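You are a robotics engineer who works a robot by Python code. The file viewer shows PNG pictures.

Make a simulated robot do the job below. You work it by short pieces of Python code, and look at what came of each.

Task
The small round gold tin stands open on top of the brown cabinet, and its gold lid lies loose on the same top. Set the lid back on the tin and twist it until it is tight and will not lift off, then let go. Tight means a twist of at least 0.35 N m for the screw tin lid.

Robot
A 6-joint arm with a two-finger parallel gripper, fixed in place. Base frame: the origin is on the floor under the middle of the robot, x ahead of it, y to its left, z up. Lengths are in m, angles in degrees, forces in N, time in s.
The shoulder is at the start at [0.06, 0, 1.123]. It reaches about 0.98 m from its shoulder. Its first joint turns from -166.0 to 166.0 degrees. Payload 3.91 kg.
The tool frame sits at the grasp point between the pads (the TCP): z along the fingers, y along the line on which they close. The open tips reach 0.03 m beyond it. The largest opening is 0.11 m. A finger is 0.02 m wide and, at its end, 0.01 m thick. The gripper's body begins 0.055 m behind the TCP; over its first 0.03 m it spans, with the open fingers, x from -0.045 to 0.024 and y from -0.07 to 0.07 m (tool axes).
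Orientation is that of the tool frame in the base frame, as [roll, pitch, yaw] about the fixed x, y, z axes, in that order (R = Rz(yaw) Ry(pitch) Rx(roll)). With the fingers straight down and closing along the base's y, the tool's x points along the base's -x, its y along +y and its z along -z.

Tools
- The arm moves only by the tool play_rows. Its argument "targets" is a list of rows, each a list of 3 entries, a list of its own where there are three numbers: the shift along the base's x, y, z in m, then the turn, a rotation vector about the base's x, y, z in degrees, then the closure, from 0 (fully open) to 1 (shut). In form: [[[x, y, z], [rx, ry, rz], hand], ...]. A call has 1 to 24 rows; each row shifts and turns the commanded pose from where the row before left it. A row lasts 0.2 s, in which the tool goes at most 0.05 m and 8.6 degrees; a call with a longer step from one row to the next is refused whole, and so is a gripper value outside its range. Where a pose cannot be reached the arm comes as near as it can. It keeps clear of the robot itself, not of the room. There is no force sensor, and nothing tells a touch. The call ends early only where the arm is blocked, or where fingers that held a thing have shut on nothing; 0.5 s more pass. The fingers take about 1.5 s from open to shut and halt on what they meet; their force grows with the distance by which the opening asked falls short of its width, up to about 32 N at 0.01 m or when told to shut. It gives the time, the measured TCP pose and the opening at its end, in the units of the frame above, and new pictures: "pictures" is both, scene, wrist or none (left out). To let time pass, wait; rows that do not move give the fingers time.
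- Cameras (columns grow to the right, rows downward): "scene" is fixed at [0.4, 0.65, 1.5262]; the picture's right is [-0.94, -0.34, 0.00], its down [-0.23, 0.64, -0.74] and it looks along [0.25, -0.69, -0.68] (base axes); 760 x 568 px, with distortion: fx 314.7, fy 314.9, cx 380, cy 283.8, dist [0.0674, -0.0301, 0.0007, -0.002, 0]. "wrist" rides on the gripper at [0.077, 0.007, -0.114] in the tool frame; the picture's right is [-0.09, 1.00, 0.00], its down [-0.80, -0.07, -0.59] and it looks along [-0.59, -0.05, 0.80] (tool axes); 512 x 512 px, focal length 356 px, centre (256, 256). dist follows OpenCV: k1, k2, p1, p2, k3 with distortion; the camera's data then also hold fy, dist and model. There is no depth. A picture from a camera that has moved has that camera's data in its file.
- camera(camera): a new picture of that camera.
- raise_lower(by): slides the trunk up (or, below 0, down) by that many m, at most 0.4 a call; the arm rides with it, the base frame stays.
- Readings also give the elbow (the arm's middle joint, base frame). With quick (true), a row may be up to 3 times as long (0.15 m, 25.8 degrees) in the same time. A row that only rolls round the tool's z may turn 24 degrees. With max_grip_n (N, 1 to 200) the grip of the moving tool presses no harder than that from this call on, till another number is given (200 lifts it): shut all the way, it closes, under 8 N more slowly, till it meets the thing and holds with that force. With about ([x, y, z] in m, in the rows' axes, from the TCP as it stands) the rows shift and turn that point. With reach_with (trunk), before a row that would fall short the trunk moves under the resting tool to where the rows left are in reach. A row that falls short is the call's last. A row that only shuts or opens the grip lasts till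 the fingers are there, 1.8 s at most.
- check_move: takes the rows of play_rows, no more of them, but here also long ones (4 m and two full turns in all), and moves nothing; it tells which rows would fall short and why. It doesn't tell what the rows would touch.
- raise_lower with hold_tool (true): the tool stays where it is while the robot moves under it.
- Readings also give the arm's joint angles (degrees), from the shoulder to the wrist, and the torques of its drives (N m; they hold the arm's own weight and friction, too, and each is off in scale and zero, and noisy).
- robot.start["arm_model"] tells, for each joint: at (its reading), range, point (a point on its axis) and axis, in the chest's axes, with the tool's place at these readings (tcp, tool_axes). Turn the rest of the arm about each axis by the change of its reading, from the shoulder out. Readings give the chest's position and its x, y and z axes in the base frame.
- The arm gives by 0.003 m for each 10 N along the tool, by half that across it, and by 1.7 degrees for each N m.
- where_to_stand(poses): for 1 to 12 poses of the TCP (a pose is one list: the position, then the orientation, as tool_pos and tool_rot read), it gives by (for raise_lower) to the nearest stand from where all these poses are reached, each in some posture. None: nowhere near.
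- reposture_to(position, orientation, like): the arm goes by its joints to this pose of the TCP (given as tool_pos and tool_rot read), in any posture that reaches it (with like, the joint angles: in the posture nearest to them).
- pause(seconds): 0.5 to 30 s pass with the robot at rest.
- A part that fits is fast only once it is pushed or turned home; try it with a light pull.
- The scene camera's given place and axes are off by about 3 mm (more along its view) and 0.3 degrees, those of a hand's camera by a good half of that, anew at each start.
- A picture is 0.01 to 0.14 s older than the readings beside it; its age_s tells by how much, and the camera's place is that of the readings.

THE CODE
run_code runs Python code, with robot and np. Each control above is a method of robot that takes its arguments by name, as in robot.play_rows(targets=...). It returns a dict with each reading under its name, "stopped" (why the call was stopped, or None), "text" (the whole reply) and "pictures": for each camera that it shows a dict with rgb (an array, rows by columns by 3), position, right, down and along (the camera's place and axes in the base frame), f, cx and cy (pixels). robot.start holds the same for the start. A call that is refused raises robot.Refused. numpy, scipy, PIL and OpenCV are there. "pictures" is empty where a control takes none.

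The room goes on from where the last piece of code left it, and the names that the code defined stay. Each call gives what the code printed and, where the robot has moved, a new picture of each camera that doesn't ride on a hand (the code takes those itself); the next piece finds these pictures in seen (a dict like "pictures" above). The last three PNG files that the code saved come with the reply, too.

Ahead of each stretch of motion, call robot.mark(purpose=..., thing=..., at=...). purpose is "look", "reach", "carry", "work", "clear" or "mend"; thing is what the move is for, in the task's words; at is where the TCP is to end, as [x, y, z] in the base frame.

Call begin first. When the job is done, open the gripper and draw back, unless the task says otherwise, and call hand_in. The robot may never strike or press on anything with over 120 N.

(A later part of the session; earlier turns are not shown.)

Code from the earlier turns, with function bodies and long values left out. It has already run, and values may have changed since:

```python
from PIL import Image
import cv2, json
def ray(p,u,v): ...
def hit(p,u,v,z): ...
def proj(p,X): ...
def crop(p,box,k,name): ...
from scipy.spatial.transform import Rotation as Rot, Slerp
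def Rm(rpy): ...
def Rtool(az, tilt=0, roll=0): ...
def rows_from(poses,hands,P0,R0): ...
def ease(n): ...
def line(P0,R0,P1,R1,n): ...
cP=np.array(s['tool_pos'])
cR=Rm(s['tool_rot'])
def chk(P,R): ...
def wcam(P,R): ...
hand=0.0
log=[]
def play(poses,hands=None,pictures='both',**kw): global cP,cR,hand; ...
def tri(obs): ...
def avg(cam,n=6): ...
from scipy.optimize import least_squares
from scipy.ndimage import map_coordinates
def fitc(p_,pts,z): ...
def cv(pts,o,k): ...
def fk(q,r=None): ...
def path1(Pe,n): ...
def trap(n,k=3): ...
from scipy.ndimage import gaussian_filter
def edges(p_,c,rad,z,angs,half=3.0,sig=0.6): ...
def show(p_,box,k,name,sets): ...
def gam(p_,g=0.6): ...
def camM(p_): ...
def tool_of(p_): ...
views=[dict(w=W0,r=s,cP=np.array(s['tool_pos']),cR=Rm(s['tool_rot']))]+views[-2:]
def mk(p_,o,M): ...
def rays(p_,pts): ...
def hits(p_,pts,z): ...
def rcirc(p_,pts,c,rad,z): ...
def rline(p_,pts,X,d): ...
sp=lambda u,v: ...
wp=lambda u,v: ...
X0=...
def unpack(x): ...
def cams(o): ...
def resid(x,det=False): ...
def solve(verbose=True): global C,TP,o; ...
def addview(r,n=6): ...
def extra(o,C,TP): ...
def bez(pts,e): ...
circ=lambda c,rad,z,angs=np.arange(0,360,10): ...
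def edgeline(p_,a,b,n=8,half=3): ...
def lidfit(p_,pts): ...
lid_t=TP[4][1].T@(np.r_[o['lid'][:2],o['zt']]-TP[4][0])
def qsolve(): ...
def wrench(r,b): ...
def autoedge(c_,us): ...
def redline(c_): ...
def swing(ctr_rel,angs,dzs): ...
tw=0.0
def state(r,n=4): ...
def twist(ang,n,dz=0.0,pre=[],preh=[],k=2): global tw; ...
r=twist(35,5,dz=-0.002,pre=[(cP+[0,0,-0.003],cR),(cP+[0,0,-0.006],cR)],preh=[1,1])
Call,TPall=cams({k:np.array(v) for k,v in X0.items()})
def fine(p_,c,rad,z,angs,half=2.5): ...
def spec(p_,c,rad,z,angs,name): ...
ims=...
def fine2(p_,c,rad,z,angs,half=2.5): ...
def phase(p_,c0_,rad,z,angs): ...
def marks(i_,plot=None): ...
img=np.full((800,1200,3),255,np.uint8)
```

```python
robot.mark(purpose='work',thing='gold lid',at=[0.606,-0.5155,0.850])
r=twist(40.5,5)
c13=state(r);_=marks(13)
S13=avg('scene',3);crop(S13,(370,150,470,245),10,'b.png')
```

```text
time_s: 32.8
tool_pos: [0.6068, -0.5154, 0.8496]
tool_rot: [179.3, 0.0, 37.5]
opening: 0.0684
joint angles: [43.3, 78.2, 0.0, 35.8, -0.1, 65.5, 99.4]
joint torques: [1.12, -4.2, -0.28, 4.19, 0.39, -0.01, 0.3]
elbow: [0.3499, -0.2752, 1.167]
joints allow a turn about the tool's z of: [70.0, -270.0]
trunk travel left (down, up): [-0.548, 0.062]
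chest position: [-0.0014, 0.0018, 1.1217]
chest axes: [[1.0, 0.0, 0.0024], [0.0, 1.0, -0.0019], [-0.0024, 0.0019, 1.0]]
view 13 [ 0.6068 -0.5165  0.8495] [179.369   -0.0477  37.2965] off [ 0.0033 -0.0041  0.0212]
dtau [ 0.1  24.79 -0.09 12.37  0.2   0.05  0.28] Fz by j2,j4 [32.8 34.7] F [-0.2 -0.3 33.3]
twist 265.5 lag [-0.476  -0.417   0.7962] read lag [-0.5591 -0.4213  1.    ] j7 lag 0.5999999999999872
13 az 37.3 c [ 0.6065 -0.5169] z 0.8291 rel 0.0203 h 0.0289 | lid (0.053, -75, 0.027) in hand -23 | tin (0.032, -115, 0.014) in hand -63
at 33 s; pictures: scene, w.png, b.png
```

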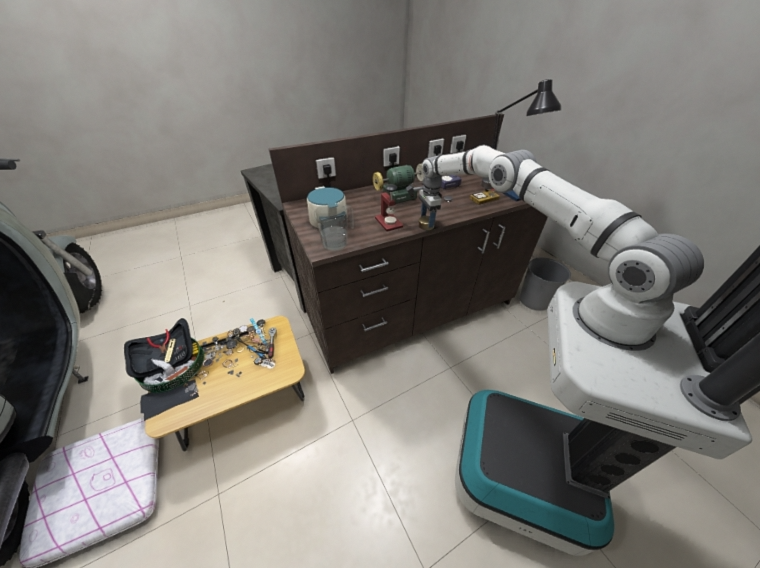

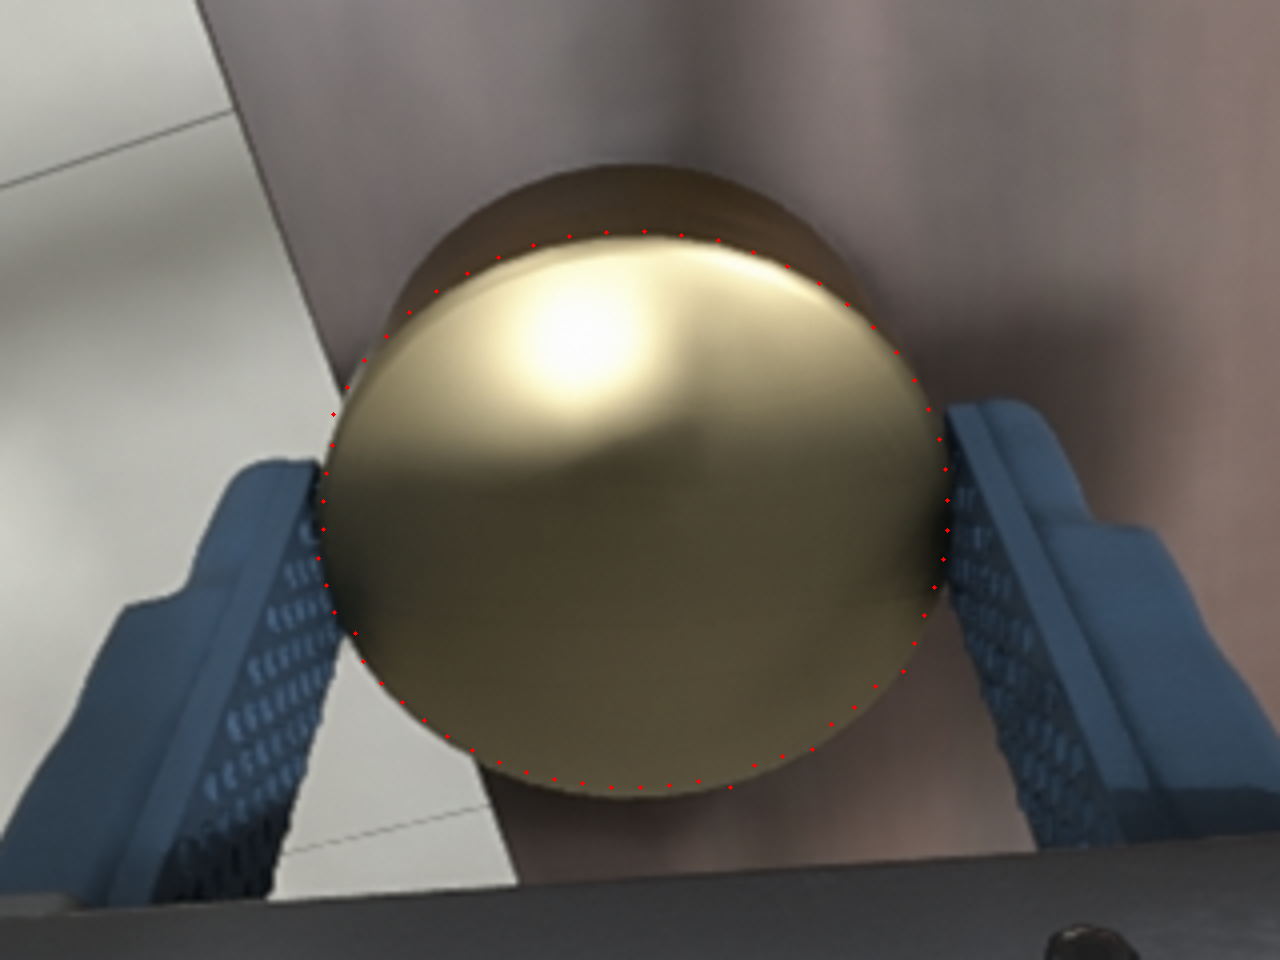

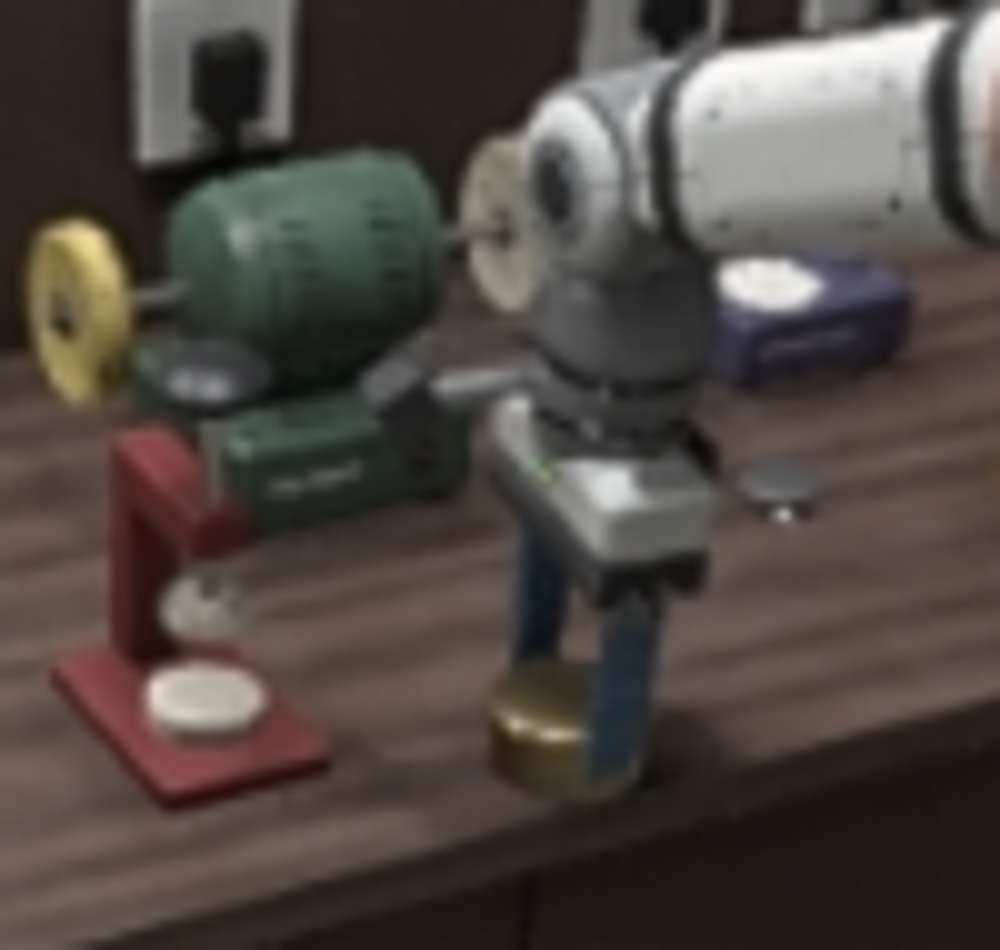

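```python
robot.mark(purpose='work',thing='gold lid',at=[0.607,-0.516,0.849])
r=twist(31.5,4,dz=-0.003,pre=[(cP+[0,0,-0.004],cR),(cP+[0,0,-0.009],cR)],preh=[1,1])
c14=state(r);_=marks(14)
S14=avg('scene',3);crop(S14,(370,150,470,245),10,'b.png')
```

```text
time_s: 34.3
tool_pos: [0.6071, -0.5164, 0.8353]
tool_rot: [178.9, -0.5, 5.5]
opening: 0.0689
joint angles: [43.3, 79.4, 0.0, 35.6, -0.4, 64.1, 131.4]
joint torques: [1.06, -6.63, -0.15, 3.77, 0.68, 0.15, 0.25]
elbow: [0.3505, -0.274, 1.1578]
joints allow a turn about the tool's z of: [40.0, -300.0]
trunk travel left (down, up): [-0.548, 0.062]
chest position: [-0.0012, 0.0018, 1.1217]
chest axes: [[1.0, 0.0, 0.0022], [0.0, 1.0, -0.0019], [-0.0022, 0.0019, 1.0]]
view 14 [ 0.6064 -0.5163  0.8344] [178.9671  -0.5428   5.4311] off [ 0.0029 -0.004   0.0181]
dtau [ 0.04 22.36  0.04 11.95  0.49  0.21  0.23] Fz by j2,j4 [29.6 33.6] F [-0.2 -1.2 30.2]
twist 297.0 lag [-0.9792 -0.6344  0.4262] read lag [-1.0496 -0.5985  0.4952] j7 lag 0.09999999999998721
14 az 5.4 c [ 0.6082 -0.5166] z 0.8133 rel 0.0211 h 0.0271 | lid (0.298, -18, 0.396) in hand -160 | tin (0.08, -55, 0.158) in hand 162
at 34 s; pictures: scene, w.png, b.png
```

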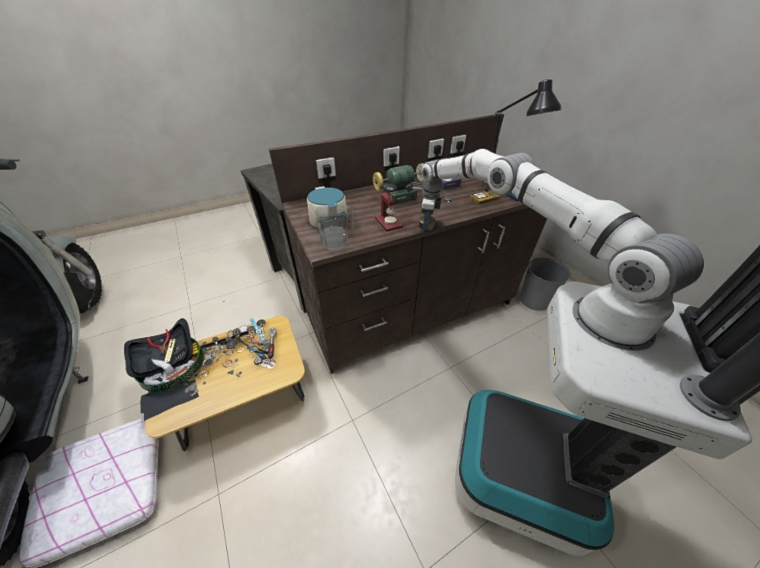

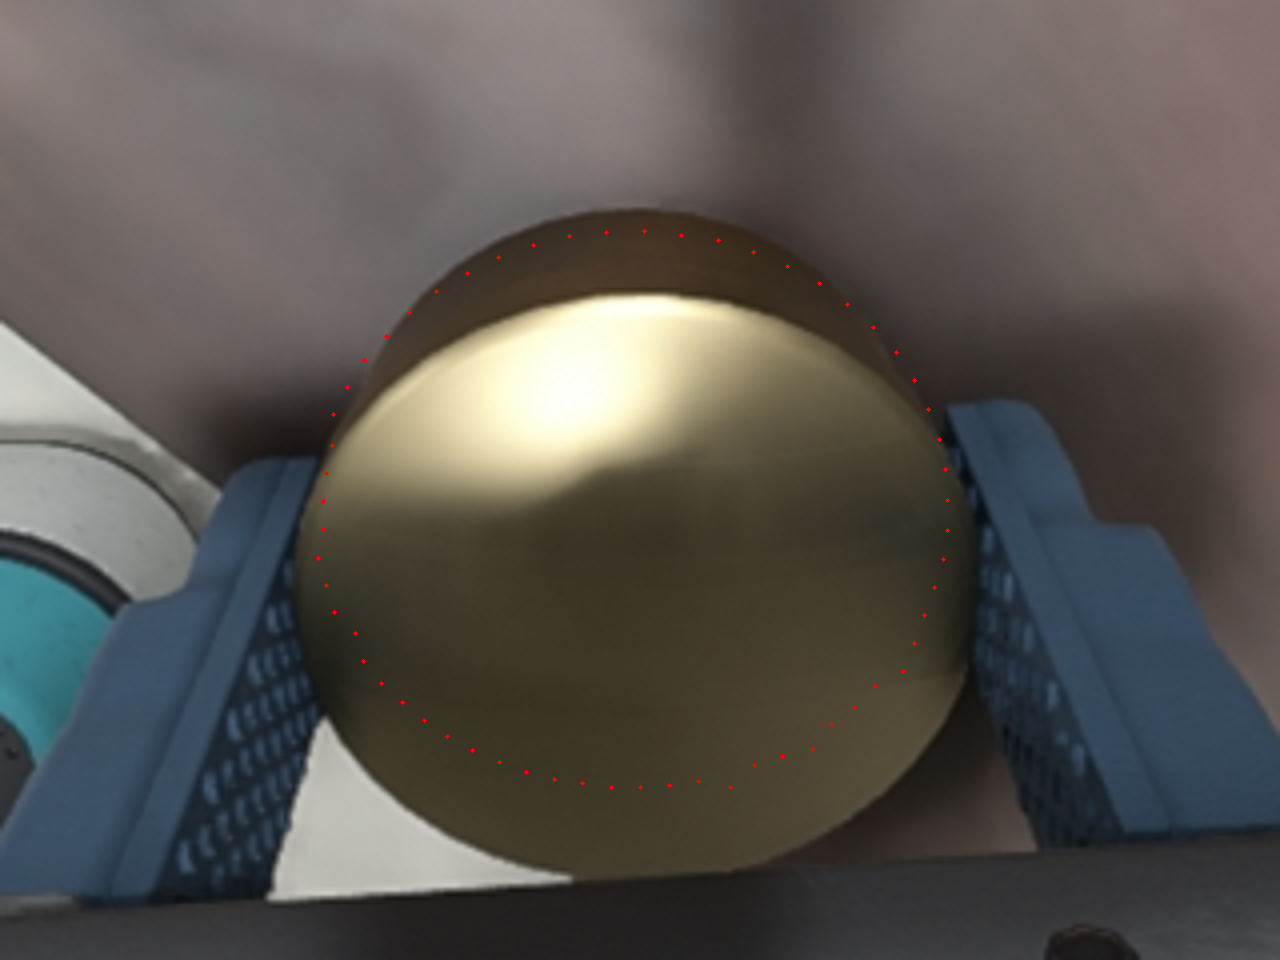

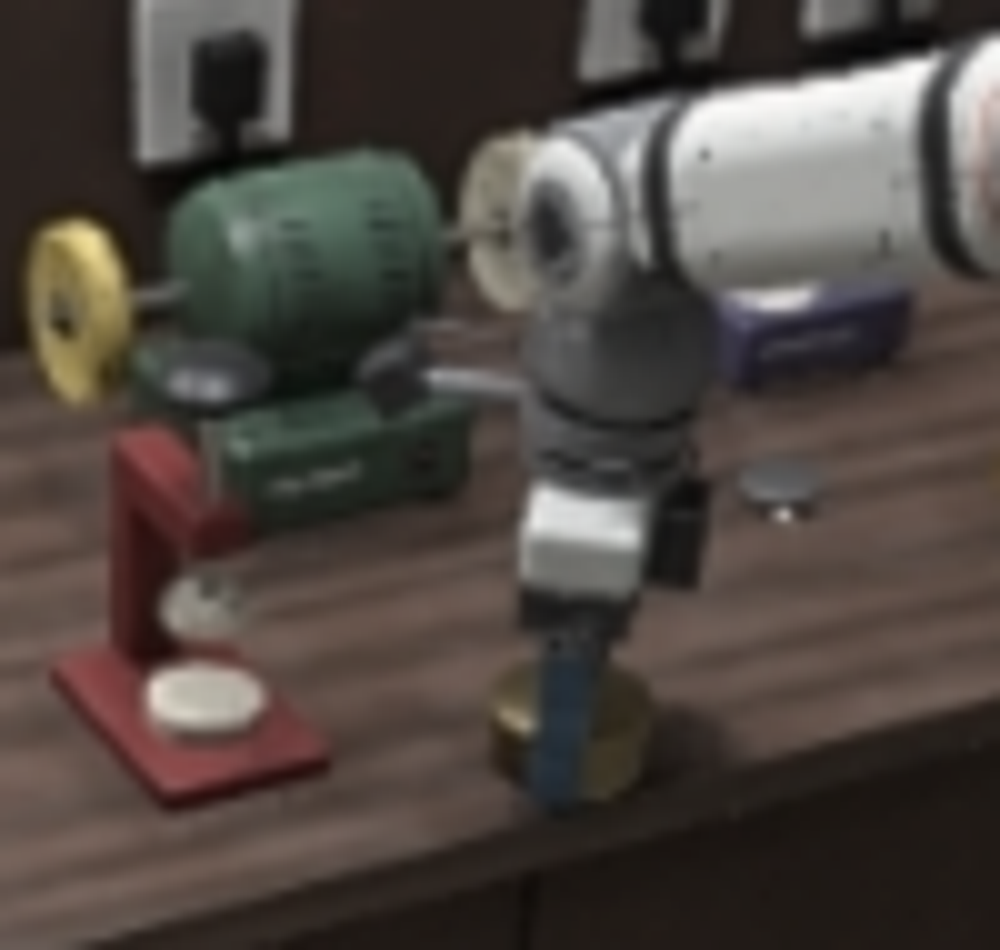

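```python
def marks(i_,z=0.829,c=None,side=(125,235)):
    Call,TPall=cams({k:np.array(v) for k,v in X0.items()});p_=Call[i_];P,M=TPall[i_];az=np.degrees(np.arctan2(M[1,0],M[0,0]))
    if c is None: c=(P+M@[0,0,P[2]-z])[:2]
    rad=0.0342
    vis=lambda an:an[proj(p_,circ(c,rad,z,an))[:,1]<294]
    an=vis(np.r_[np.arange(-60,60,2),np.arange(116,244,2)]+az)
    for it in range(4):
        pts,g=fine2(p_,c,rad,z,an,5 if it==0 else 2.5);f,_=fitc(p_,pts,z);z=p_['position'][2]-(p_['position'][2]-z)*0.0342/f[2];f,_=fitc(p_,pts,z);c=f[:2]
    a=phase(p_,c,0.0342,z,vis(np.arange(*side,.5)+az));a2=phase(p_,c,0.0345,z,np.arange(-55,55,.5)+az);b=phase(p_,c,0.033,z-0.030,np.arange(-48,48,.5)+az)
    hh=least_squares(lambda h:np.linalg.norm(hits(p_,b[4],z-h[0])[:,:2]-c,axis=1)-0.033,[0.031],loss='soft_l1',f_scale=0.0002).x[0]
    w_=lambda x:int((x+180)%360-180)
    print(i_,'az %.1f'%az,'c',c,'z %.4f rel %.4f h %.4f'%(z,P[2]-z,hh),'| lid',a[:3],a2[:3],'in hand',w_(a[1]+40*az),w_(a2[1]+40*az),'| tin',b[:3],'tin-lid',w_(b[1]-a[1]),w_(b[1]-a2[1]))
    return c,z
for i_ in (9,11,12,13,14): marks(i_)
robot.mark(purpose='work',thing='gold lid',at=[0.6065,-0.516,0.842])
r=play(line(cP,cR,cP+[0.002,-0.002,0.0245],cR,6))
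c15=state(r);marks(15,z=r['tool_pos'][2]-0.006)
S15=avg('scene',4)
Image.fromarray(np.hstack([np.array(Image.fromarray(gam(x)['rgb']).crop((408,197,448,237)).resize((640,640),Image.BICUBIC)) for x in (S14,S15)])).save('b.png')
```

```text
9 az -58.0 c [ 0.6046 -0.5145] z 0.8300 rel 0.0219 h 0.0306 | lid (0.043, -145, 0.026) (0.028, -174, 0.016) in hand 54 25 | tin (0.021, 33, 0.021) tin-lid 178 -153
11 az 112.7 c [ 0.6061 -0.5148] z 0.8298 rel 0.0221 h 0.0299 | lid (0.034, 174, 0.022) (0.041, -163, 0.021) in hand 0 23 | tin (0.023, 64, 0.017) tin-lid -110 -133
12 az 77.9 c [ 0.6069 -0.5163] z 0.8280 rel 0.0210 h 0.0295 | lid (0.039, 134, 0.025) (0.024, 154, 0.036) in hand 11 31 | tin (0.046, 81, 0.017) tin-lid -53 -73
13 az 37.3 c [ 0.6065 -0.5169] z 0.8291 rel 0.0204 h 0.0289 | lid (0.053, -75, 0.027) (0.041, -63, 0.017) in hand -23 -11 | tin (0.03, -105, 0.015) tin-lid -30 -42
14 az 5.4 c [ 0.6057 -0.5167] z 0.8284 rel 0.0060 h 0.0287 | lid (0.038, 74, 0.012) (0.039, 89, 0.014) in hand -68 -53 | tin (0.044, 46, 0.012) tin-lid -28 -43
time_s: 36.1
tool_pos: [0.6067, -0.517, 0.841]
tool_rot: [-179.9, 0.1, 4.9]
opening: 0.0682
joint angles: [43.3, 78.7, 0.0, 35.6, -0.1, 65.9, 131.8]
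joint torques: [1.05, -29.57, 0.05, -8.06, 0.17, -0.02, 0.0]
elbow: [0.3507, -0.2742, 1.1614]
joints allow a turn about the tool's z of: [40.0, -300.0]
trunk travel left (down, up): [-0.548, 0.062]
chest position: [0.0005, 0.0006, 1.1227]
chest axes: [[1.0, 0.0, -0.0002], [0.0, 1.0, 0.0], [0.0002, 0.0, 1.0]]
view 15 [ 0.6079 -0.5173  0.8408] [-179.8908    0.0819    4.8802] off [ 0.0025 -0.0029  0.0001]
dtau [ 0.03 -0.58  0.24  0.12 -0.02  0.04 -0.02] Fz by j2,j4 [-0.8  0.3] F [ 0.2 -0.1 -0.6]
twist 297.0 lag [ 0.1018  0.091  -0.1199] read lag [ 0.091   0.1083 -0.1001] j7 lag -0.3000000000000185
15 az 4.9 c [ 0.6074 -0.5172] z 0.8354 rel 0.0054 h 0.0334 | lid (0.05, 67, 0.015) (0.034, 115, 0.01) in hand -97 -49 | tin (0.06, 21, 0.066) tin-lid -46 -94
at 36 s; pictures: scene, w.png, b.png
```

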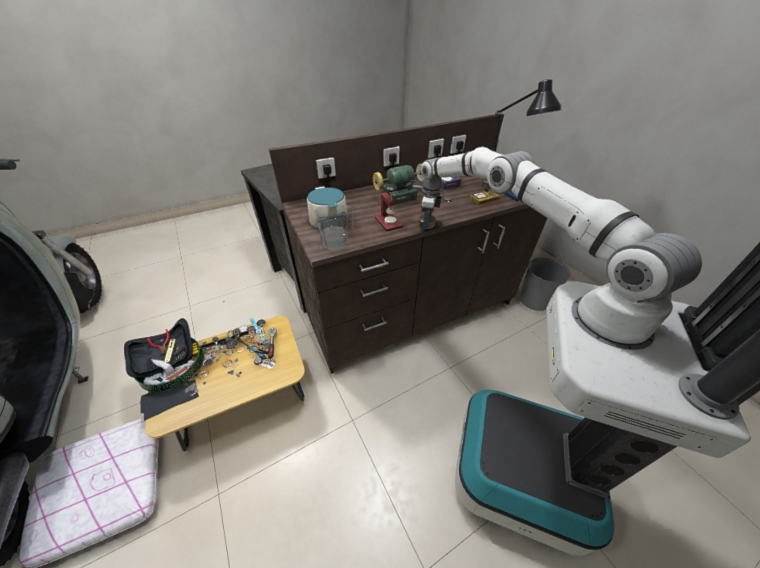

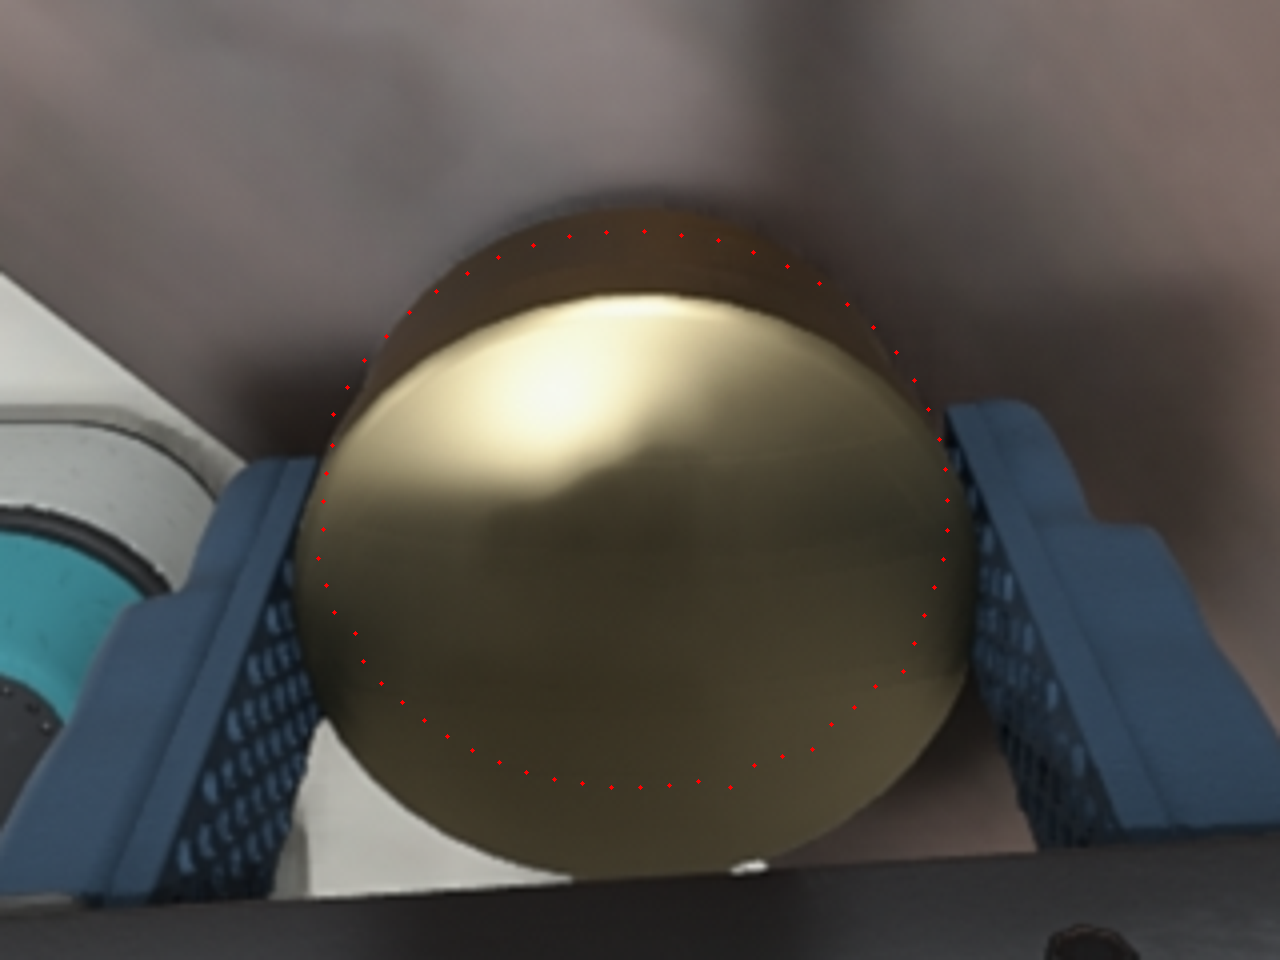

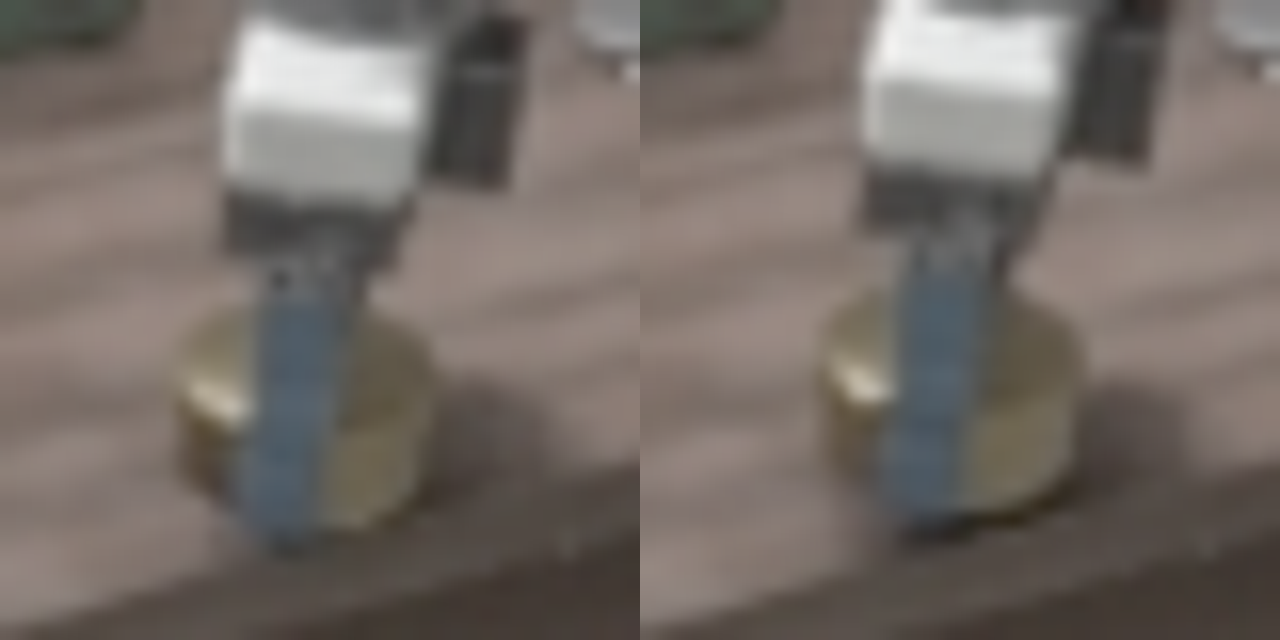

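```python
base15=r
robot.mark(purpose='carry',thing='gold tin',at=[0.607,-0.517,0.834])
r=play(line(cP,cR,cP+[0,0,-0.0078],cR,3),pictures='none');wrench(r,base15)
robot.mark(purpose='reach',thing='gold lid',at=[0.607,-0.517,0.863])
P_=cP.copy();top=np.array([P_[0],P_[1],0.8665])
ps=[(P_,cR)];hs=[0.24]
for e in ease(5):
    ps.append((P_+(top-P_)*e,Rot.from_euler('z',20*e,degrees=True)*cR));hs.append(0.24)
ps.append(ps[-1]);hs.append(0.545)
r=play(ps,hs);tw-=20
base16=r
c16=state(r);cc,zz=marks(16)
S16=avg('scene',3);crop(S16,(370,150,470,245),10,'b.png')
```

```text
time_s: 37.0
tool_pos: [0.6064, -0.5164, 0.8359]
tool_rot: [180.0, 0.0, 4.9]
opening: 0.0682
joint angles: [43.3, 79.4, 0.0, 35.1, -0.2, 65.6, 131.9]
joint torques: [1.12, -26.69, -0.22, -7.17, 0.12, -0.44, -0.01]
elbow: [0.3502, -0.2719, 1.157]
joints allow a turn about the tool's z of: [40.0, -300.0]
trunk travel left (down, up): [-0.548, 0.062]
chest position: [0.0002, 0.0009, 1.1228]
chest axes: [[1.0, 0.0, 0.0001], [0.0, 1.0, -0.0002], [-0.0001, 0.0002, 1.0]]
dtau [ 0.07  2.88 -0.27  0.89 -0.05 -0.42 -0.01] Fz by j2,j4 [3.8 2.5] F [-1.2  1.4  4.5]
time_s: 40.0
tool_pos: [0.608, -0.5175, 0.8659]
tool_rot: [179.8, 0.2, 25.1]
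opening: 0.0503
joint angles: [43.3, 76.3, 0.0, 36.6, -0.3, 67.0, 111.6]
joint torques: [1.33, -29.22, -0.18, -7.95, 0.19, -0.14, -0.04]
elbow: [0.349, -0.2742, 1.1772]
joints allow a turn about the tool's z of: [60.0, -280.0]
trunk travel left (down, up): [-0.548, 0.062]
chest position: [0.0005, 0.0006, 1.1227]
chest axes: [[1.0, 0.0, -0.0002], [0.0, 1.0, 0.0], [0.0002, 0.0, 1.0]]
view 16 [ 0.6077 -0.5177  0.867 ] [179.8381   0.0969  25.2359] off [ 0.0023 -0.0033  0.0005]
dtau [ 0.31 -0.23  0.01  0.23  0.   -0.08 -0.06] Fz by j2,j4 [-0.3  0.6] F [-0.   0.3  0.1]
twist 277.0 lag [-0.1878  0.019   0.236 ] read lag [-0.2659  0.0965  0.1003] j7 lag -0.10000000000000142
16 az 25.2 c [ 0.6071 -0.5195] z 0.8282 rel 0.0388 h 0.0222 | lid (0.048, 116, 0.042) (0.028, 38, 0.074) in hand 45 -32 | tin (0.019, -14, 0.027) tin-lid -130 -52
at 40 s; pictures: scene, w.png, b.png
```

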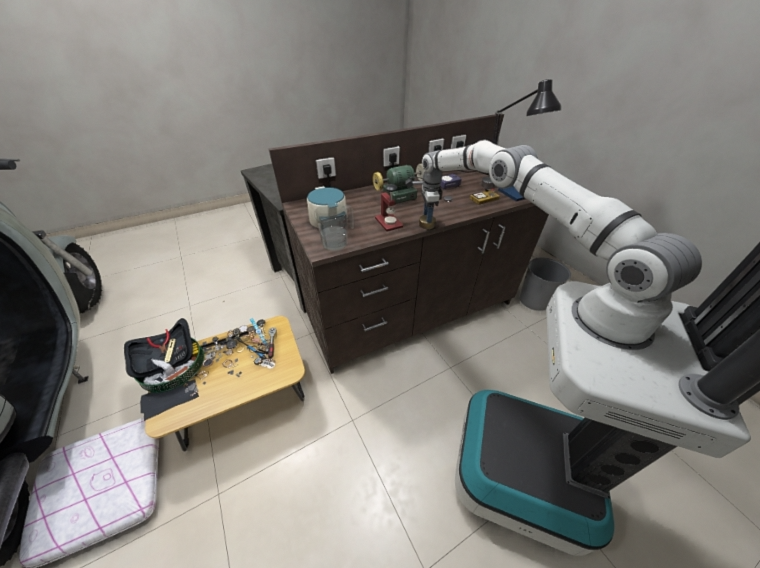

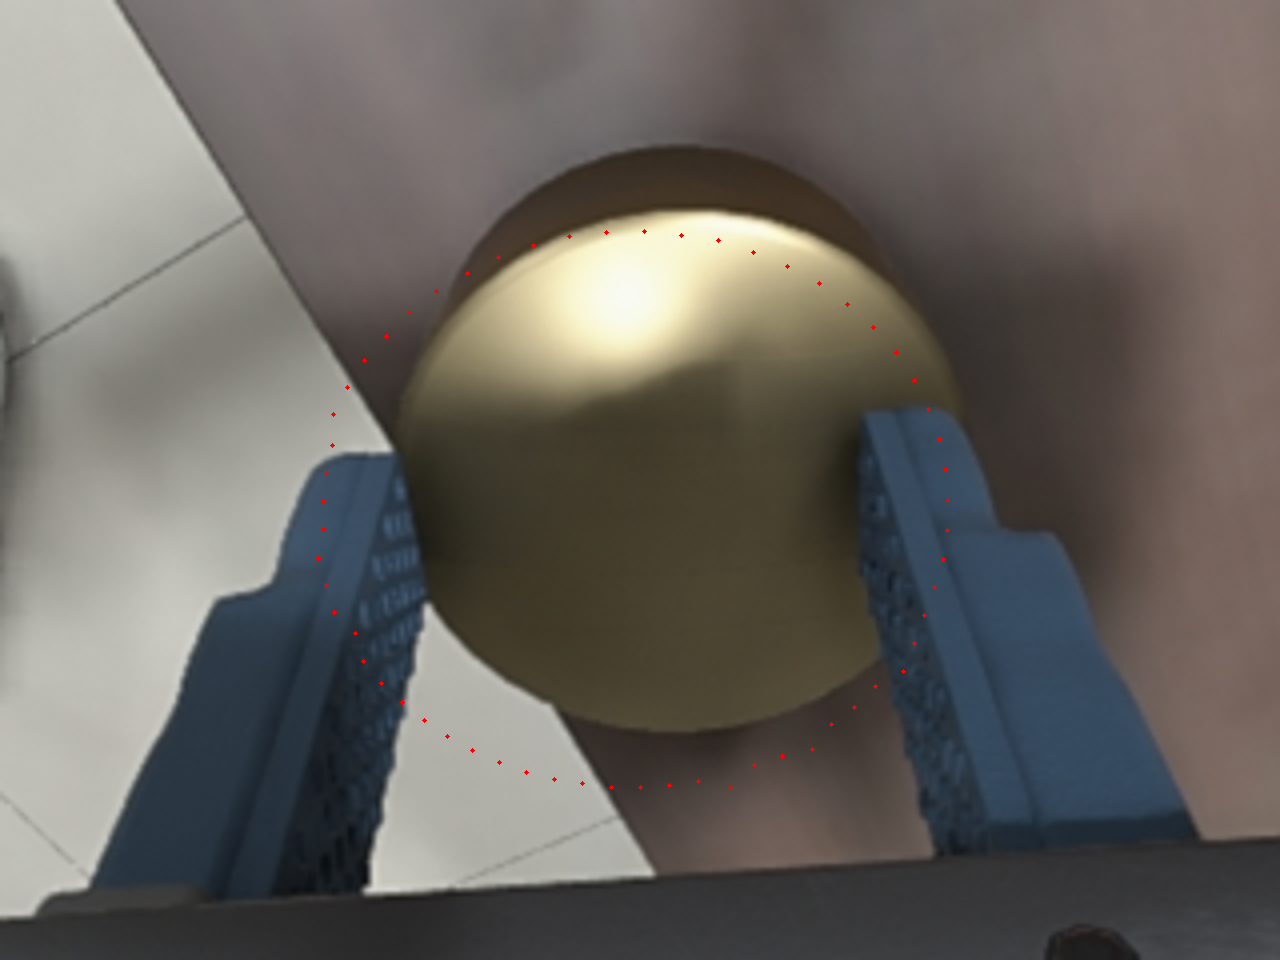

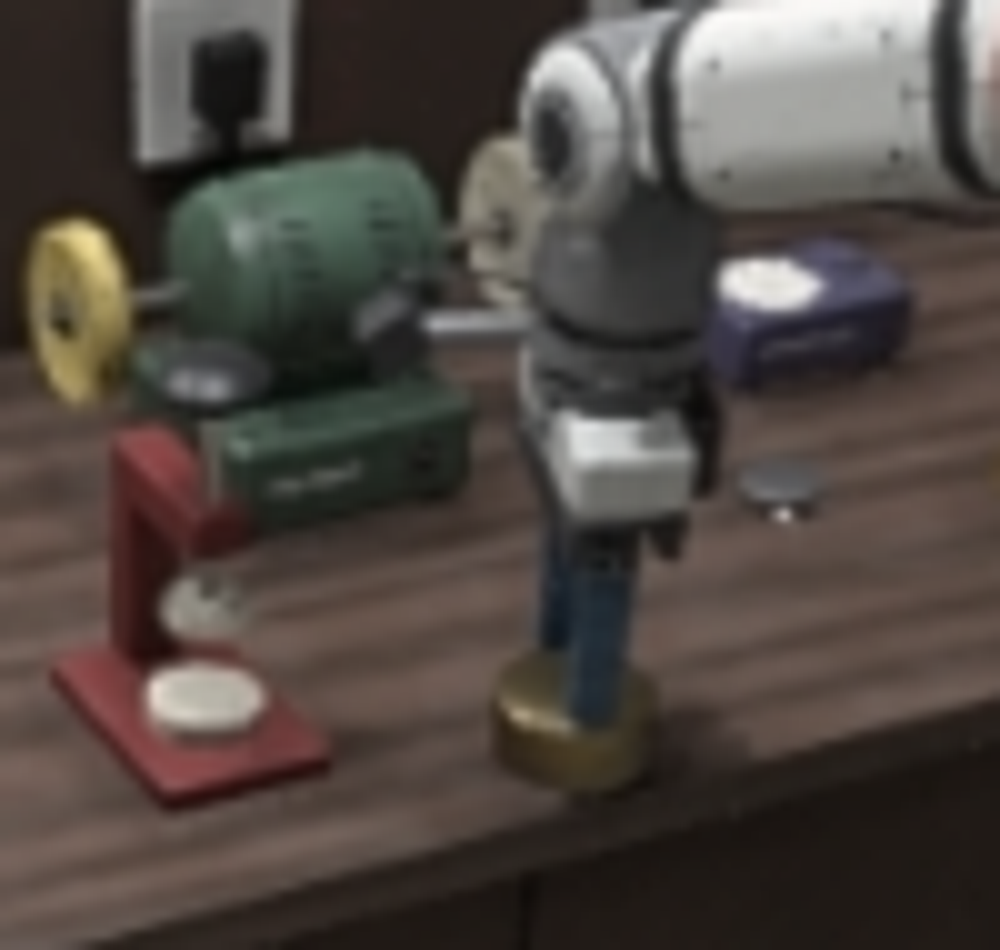

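```python
f,_=fitc(c16,cv([(400,430),(470,285),(690,210),(880,275),(960,400),(680,732),(480,660),(850,680)],(100,80),4),0.829);print(f)
cc,zz=marks(16,0.829,f[:2],side=(135,225))
Call,TPall=cams({k:np.array(v) for k,v in X0.items()})
print(cc-TPall[16][0][:2],np.hypot(cc[0]-0.0606,cc[1]-0.0006))
show(c16,(100,80,420,320),4,'w.png',[proj(c16,circ(cc,0.0342,zz)),proj(c16,circ(cc,0.033,0.7992))])
d=np.r_[cc-TPall[16][0][:2],0]
print(robot.check_move(targets=rows_from([(cP+d+[0,0,-0.005],cR),(cP+d+[0,0,-0.045],cR),(cP+d+[0,0,-0.045],Rot.from_euler('z',-55,degrees=True)*cR)],[hand]*3,cP,cR))['text'])
for i_ in range(9,16): print(i_,TPall[i_][0]+TPall[i_][1]@[0,0,0.03]-(views[i_]['cP']+views[i_]['cR'].apply([0,0,0.03])))
```

```text
[ 0.6063 -0.5242  0.0345]
16 az 25.2 c [ 0.6066 -0.524 ] z 0.8299 rel 0.0371 h 0.0295 | lid (0.032, 91, 0.026) (0.035, 68, 0.013) in hand 20 -2 | tin (0.037, 15, 0.015) tin-lid -76 -53
[-0.0012 -0.0063] 0.7571497215155613
every row is in reach
9 [ 0.0009 -0.0026  0.0006]
10 [ 0.0013 -0.0024  0.0078]
11 [ 0.0027 -0.0019  0.0156]
12 [ 0.0039 -0.0035  0.0207]
13 [ 0.0035 -0.0044  0.0212]
14 [ 0.0032 -0.0045  0.0181]
15 [ 0.0024 -0.0029  0.0001]
at 40 s; pictures: scene, w.png
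```

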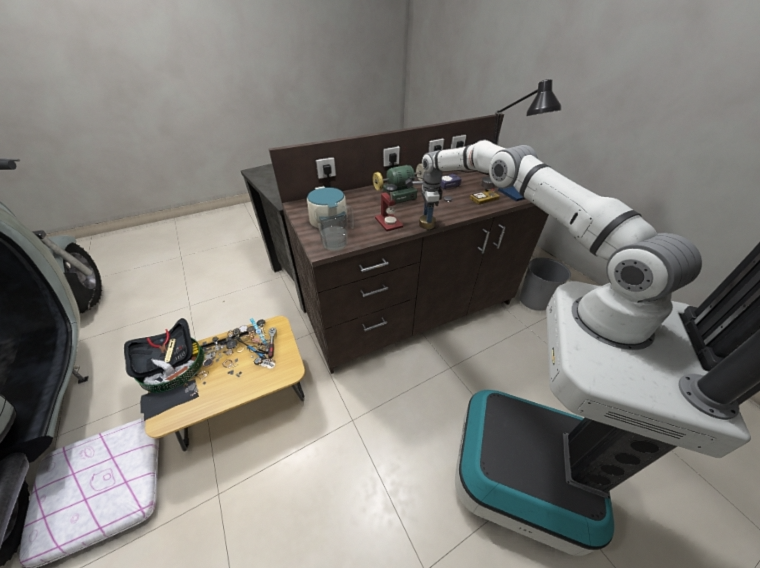

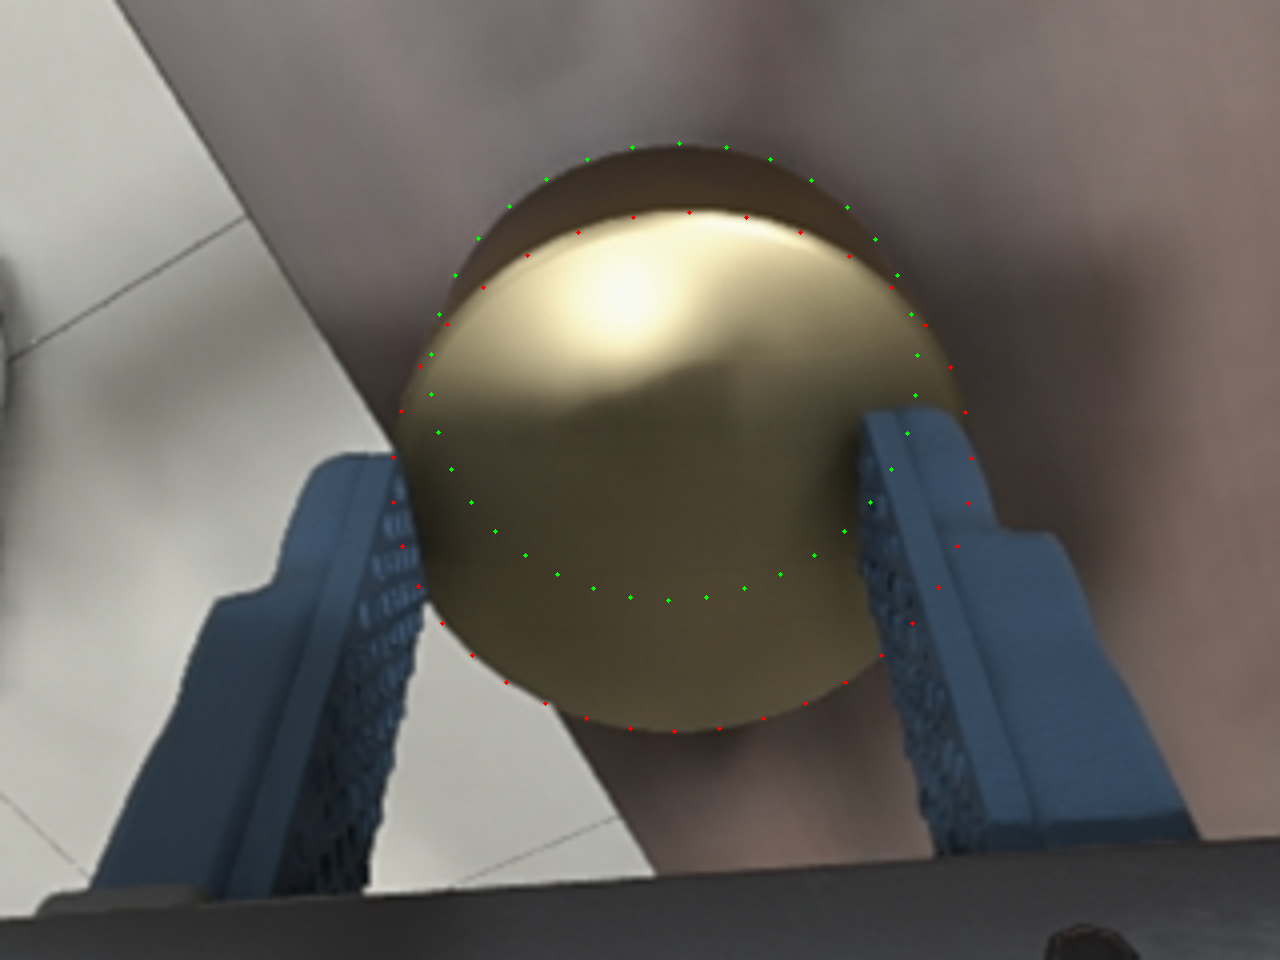

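```python
Pt=cP+d;Pt[2]=0.8595;Rt=cR;rad_=np.array([0.72,-0.69,0])
def pressed(depth,ang):
    R_=Rot.from_rotvec(np.array([0.5,0.45,0])*depth/0.021,degrees=True)*Rot.from_euler('z',-ang,degrees=True)*Rt
    tip=Pt+[0,0,-0.03-depth]-0.08*depth*rad_
    return (tip-R_.apply([0,0,0.03]),R_)
robot.mark(purpose='work',thing='gold lid',at=[0.6066,-0.524,0.860])
ps=[(cP+0.6*d+[0,0,-0.001],cR),(cP+d+[0,0,-0.003],cR),pressed(-0.001,0),pressed(0.003,0),pressed(0.009,0),pressed(0.015,0)]
r=play(ps)
base9=base16
c17=state(r);marks(17,0.8295,cc,side=(135,225))
```

```text
time_s: 41.5
tool_pos: [0.6062, -0.5227, 0.8632]
tool_rot: [179.8, -0.2, 25.2]
opening: 0.0503
joint angles: [43.7, 78.5, 0.0, 33.1, 0.1, 68.3, 111.0]
joint torques: [2.31, -9.6, -0.02, 1.35, -0.08, -0.39, -0.06]
elbow: [0.3489, -0.2756, 1.1673]
joints allow a turn about the tool's z of: [60.0, -280.0]
trunk travel left (down, up): [-0.548, 0.062]
chest position: [-0.0024, 0.0016, 1.1232]
chest axes: [[1.0, 0.0, 0.0021], [0.0, 1.0, -0.0019], [-0.0021, 0.0019, 1.0]]
view 17 [ 0.6055 -0.5213  0.8626] [179.7863  -0.2107  25.2018] off [ 0.0019 -0.0013  0.0181]
dtau [ 0.98 19.62  0.16  9.3  -0.27 -0.25 -0.02] Fz by j2,j4 [25.9 25.9] F [ 0.   1.7 26.5]
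twist 277.0 lag [-0.4607 -0.6035  0.2009] read lag [-0.4529 -0.588   0.1991] j7 lag 0.8999999999999986
17 az 25.2 c [ 0.6055 -0.5235] z 0.8295 rel 0.0331 h 0.0292 | lid (0.049, 97, 0.026) (0.041, 82, 0.016) in hand 25 10 | tin (0.04, 46, 0.012) tin-lid -51 -36
at 41 s; pictures: scene, w.png
```

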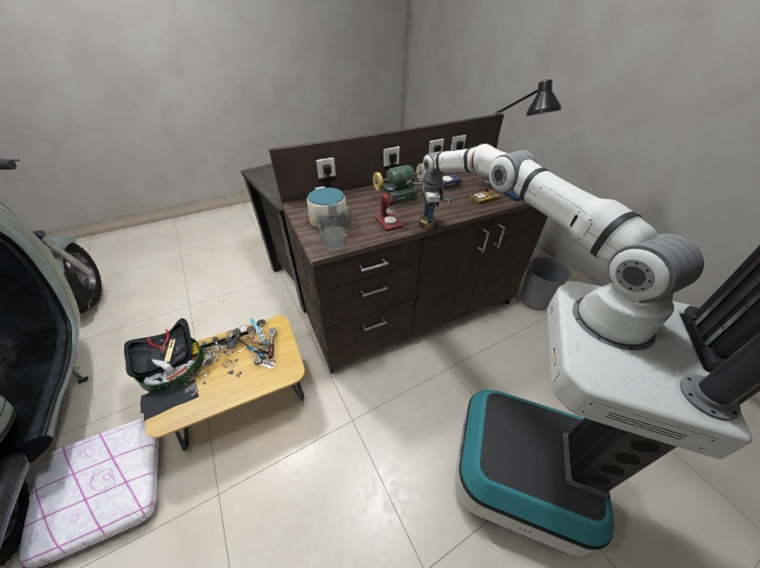

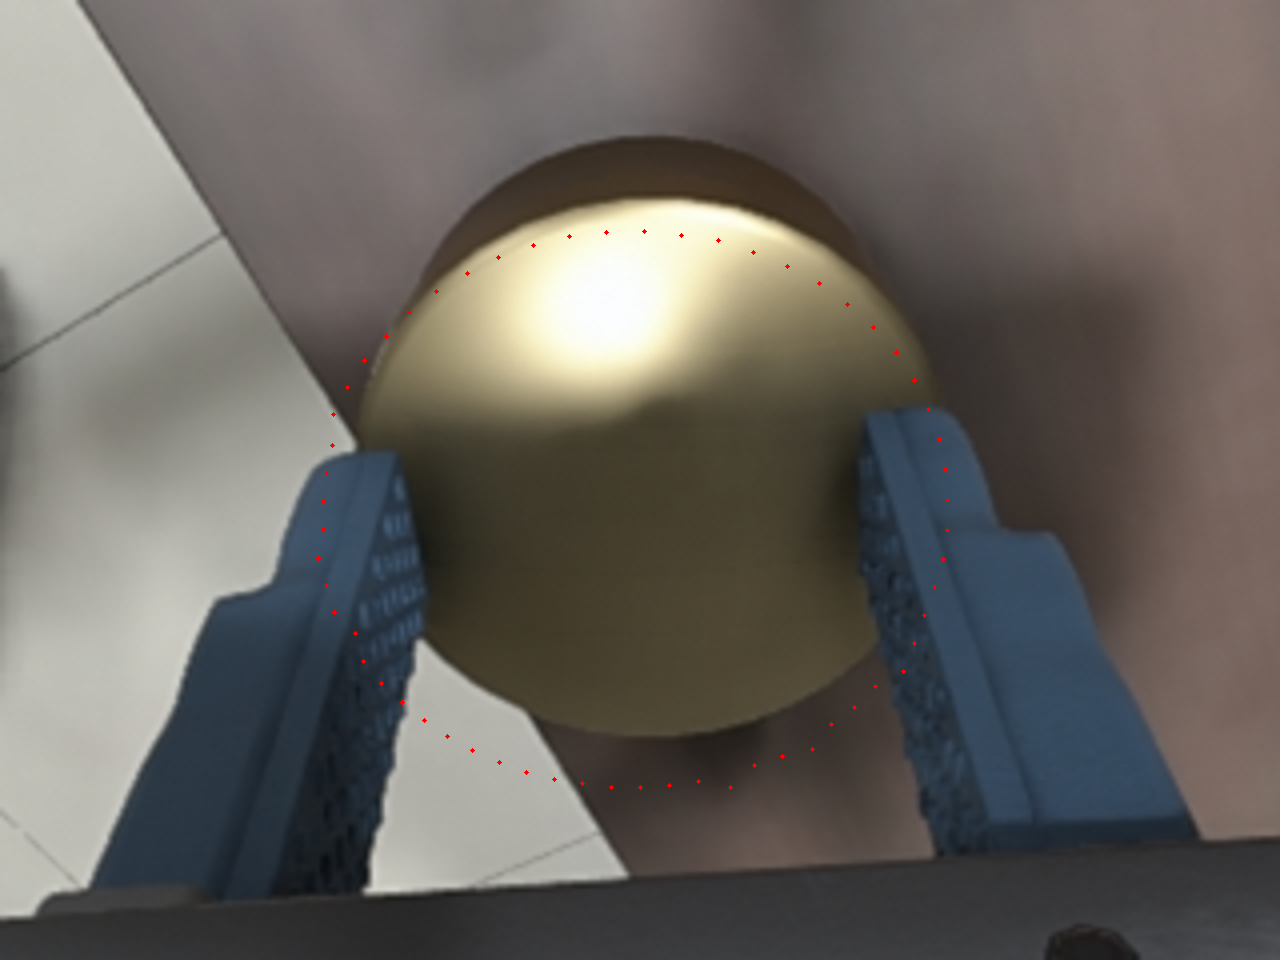

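```python
robot.mark(purpose='work',thing='gold lid',at=[0.606,-0.523,0.862])
ps=[pressed(x,0) for x in (0.021,0.028,0.033)]+[pressed(0.035,31.5*e) for e in trap(6,2)]
r=play(ps);tw+=31.5
c18=state(r);marks(18,0.8295,None,side=(135,225))
```

```text
time_s: 43.0
tool_pos: [0.6107, -0.5248, 0.8624]
tool_rot: [-179.9, 0.0, 19.1]
opening: 0.0503
joint angles: [43.7, 80.4, 0.0, 28.6, 0.1, 71.1, 117.2]
joint torques: [1.0, -23.8, -0.04, -4.83, 0.15, 0.38, 0.01]
elbow: [0.3495, -0.277, 1.1489]
joints allow a turn about the tool's z of: [50.0, -290.0]
trunk travel left (down, up): [-0.548, 0.062]
chest position: [-0.0013, 0.0004, 1.1209]
chest axes: [[1.0, 0.0, 0.001], [0.0, 1.0, -0.0012], [-0.001, 0.0012, 1.0]]
stopped in row 6: the arm was blocked; the commanded pose is now the measured one
view 18 [ 0.6103 -0.5251  0.8622] [-179.8745   -0.0482   18.9082] off [ 0.0076 -0.0059  0.0377]
dtau [-0.33  5.42  0.14  3.12 -0.04  0.52  0.05] Fz by j2,j4 [7.1 8.6] F [ 1.5 -1.7  6.3]
twist 308.5 lag [-0.5223 -0.9571 25.4063] read lag [-0.5516 -0.9126 25.5985] j7 lag 26.199999999999996
18 az 18.9 c [ 0.6091 -0.5266] z 0.8291 rel 0.0331 h 0.0289 | lid (0.043, -52, 0.026) (0.038, -72, 0.015) in hand -15 -35 | tin (0.029, -121, 0.016) tin-lid -69 -49
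at 43 s; pictures: scene, w.png
```

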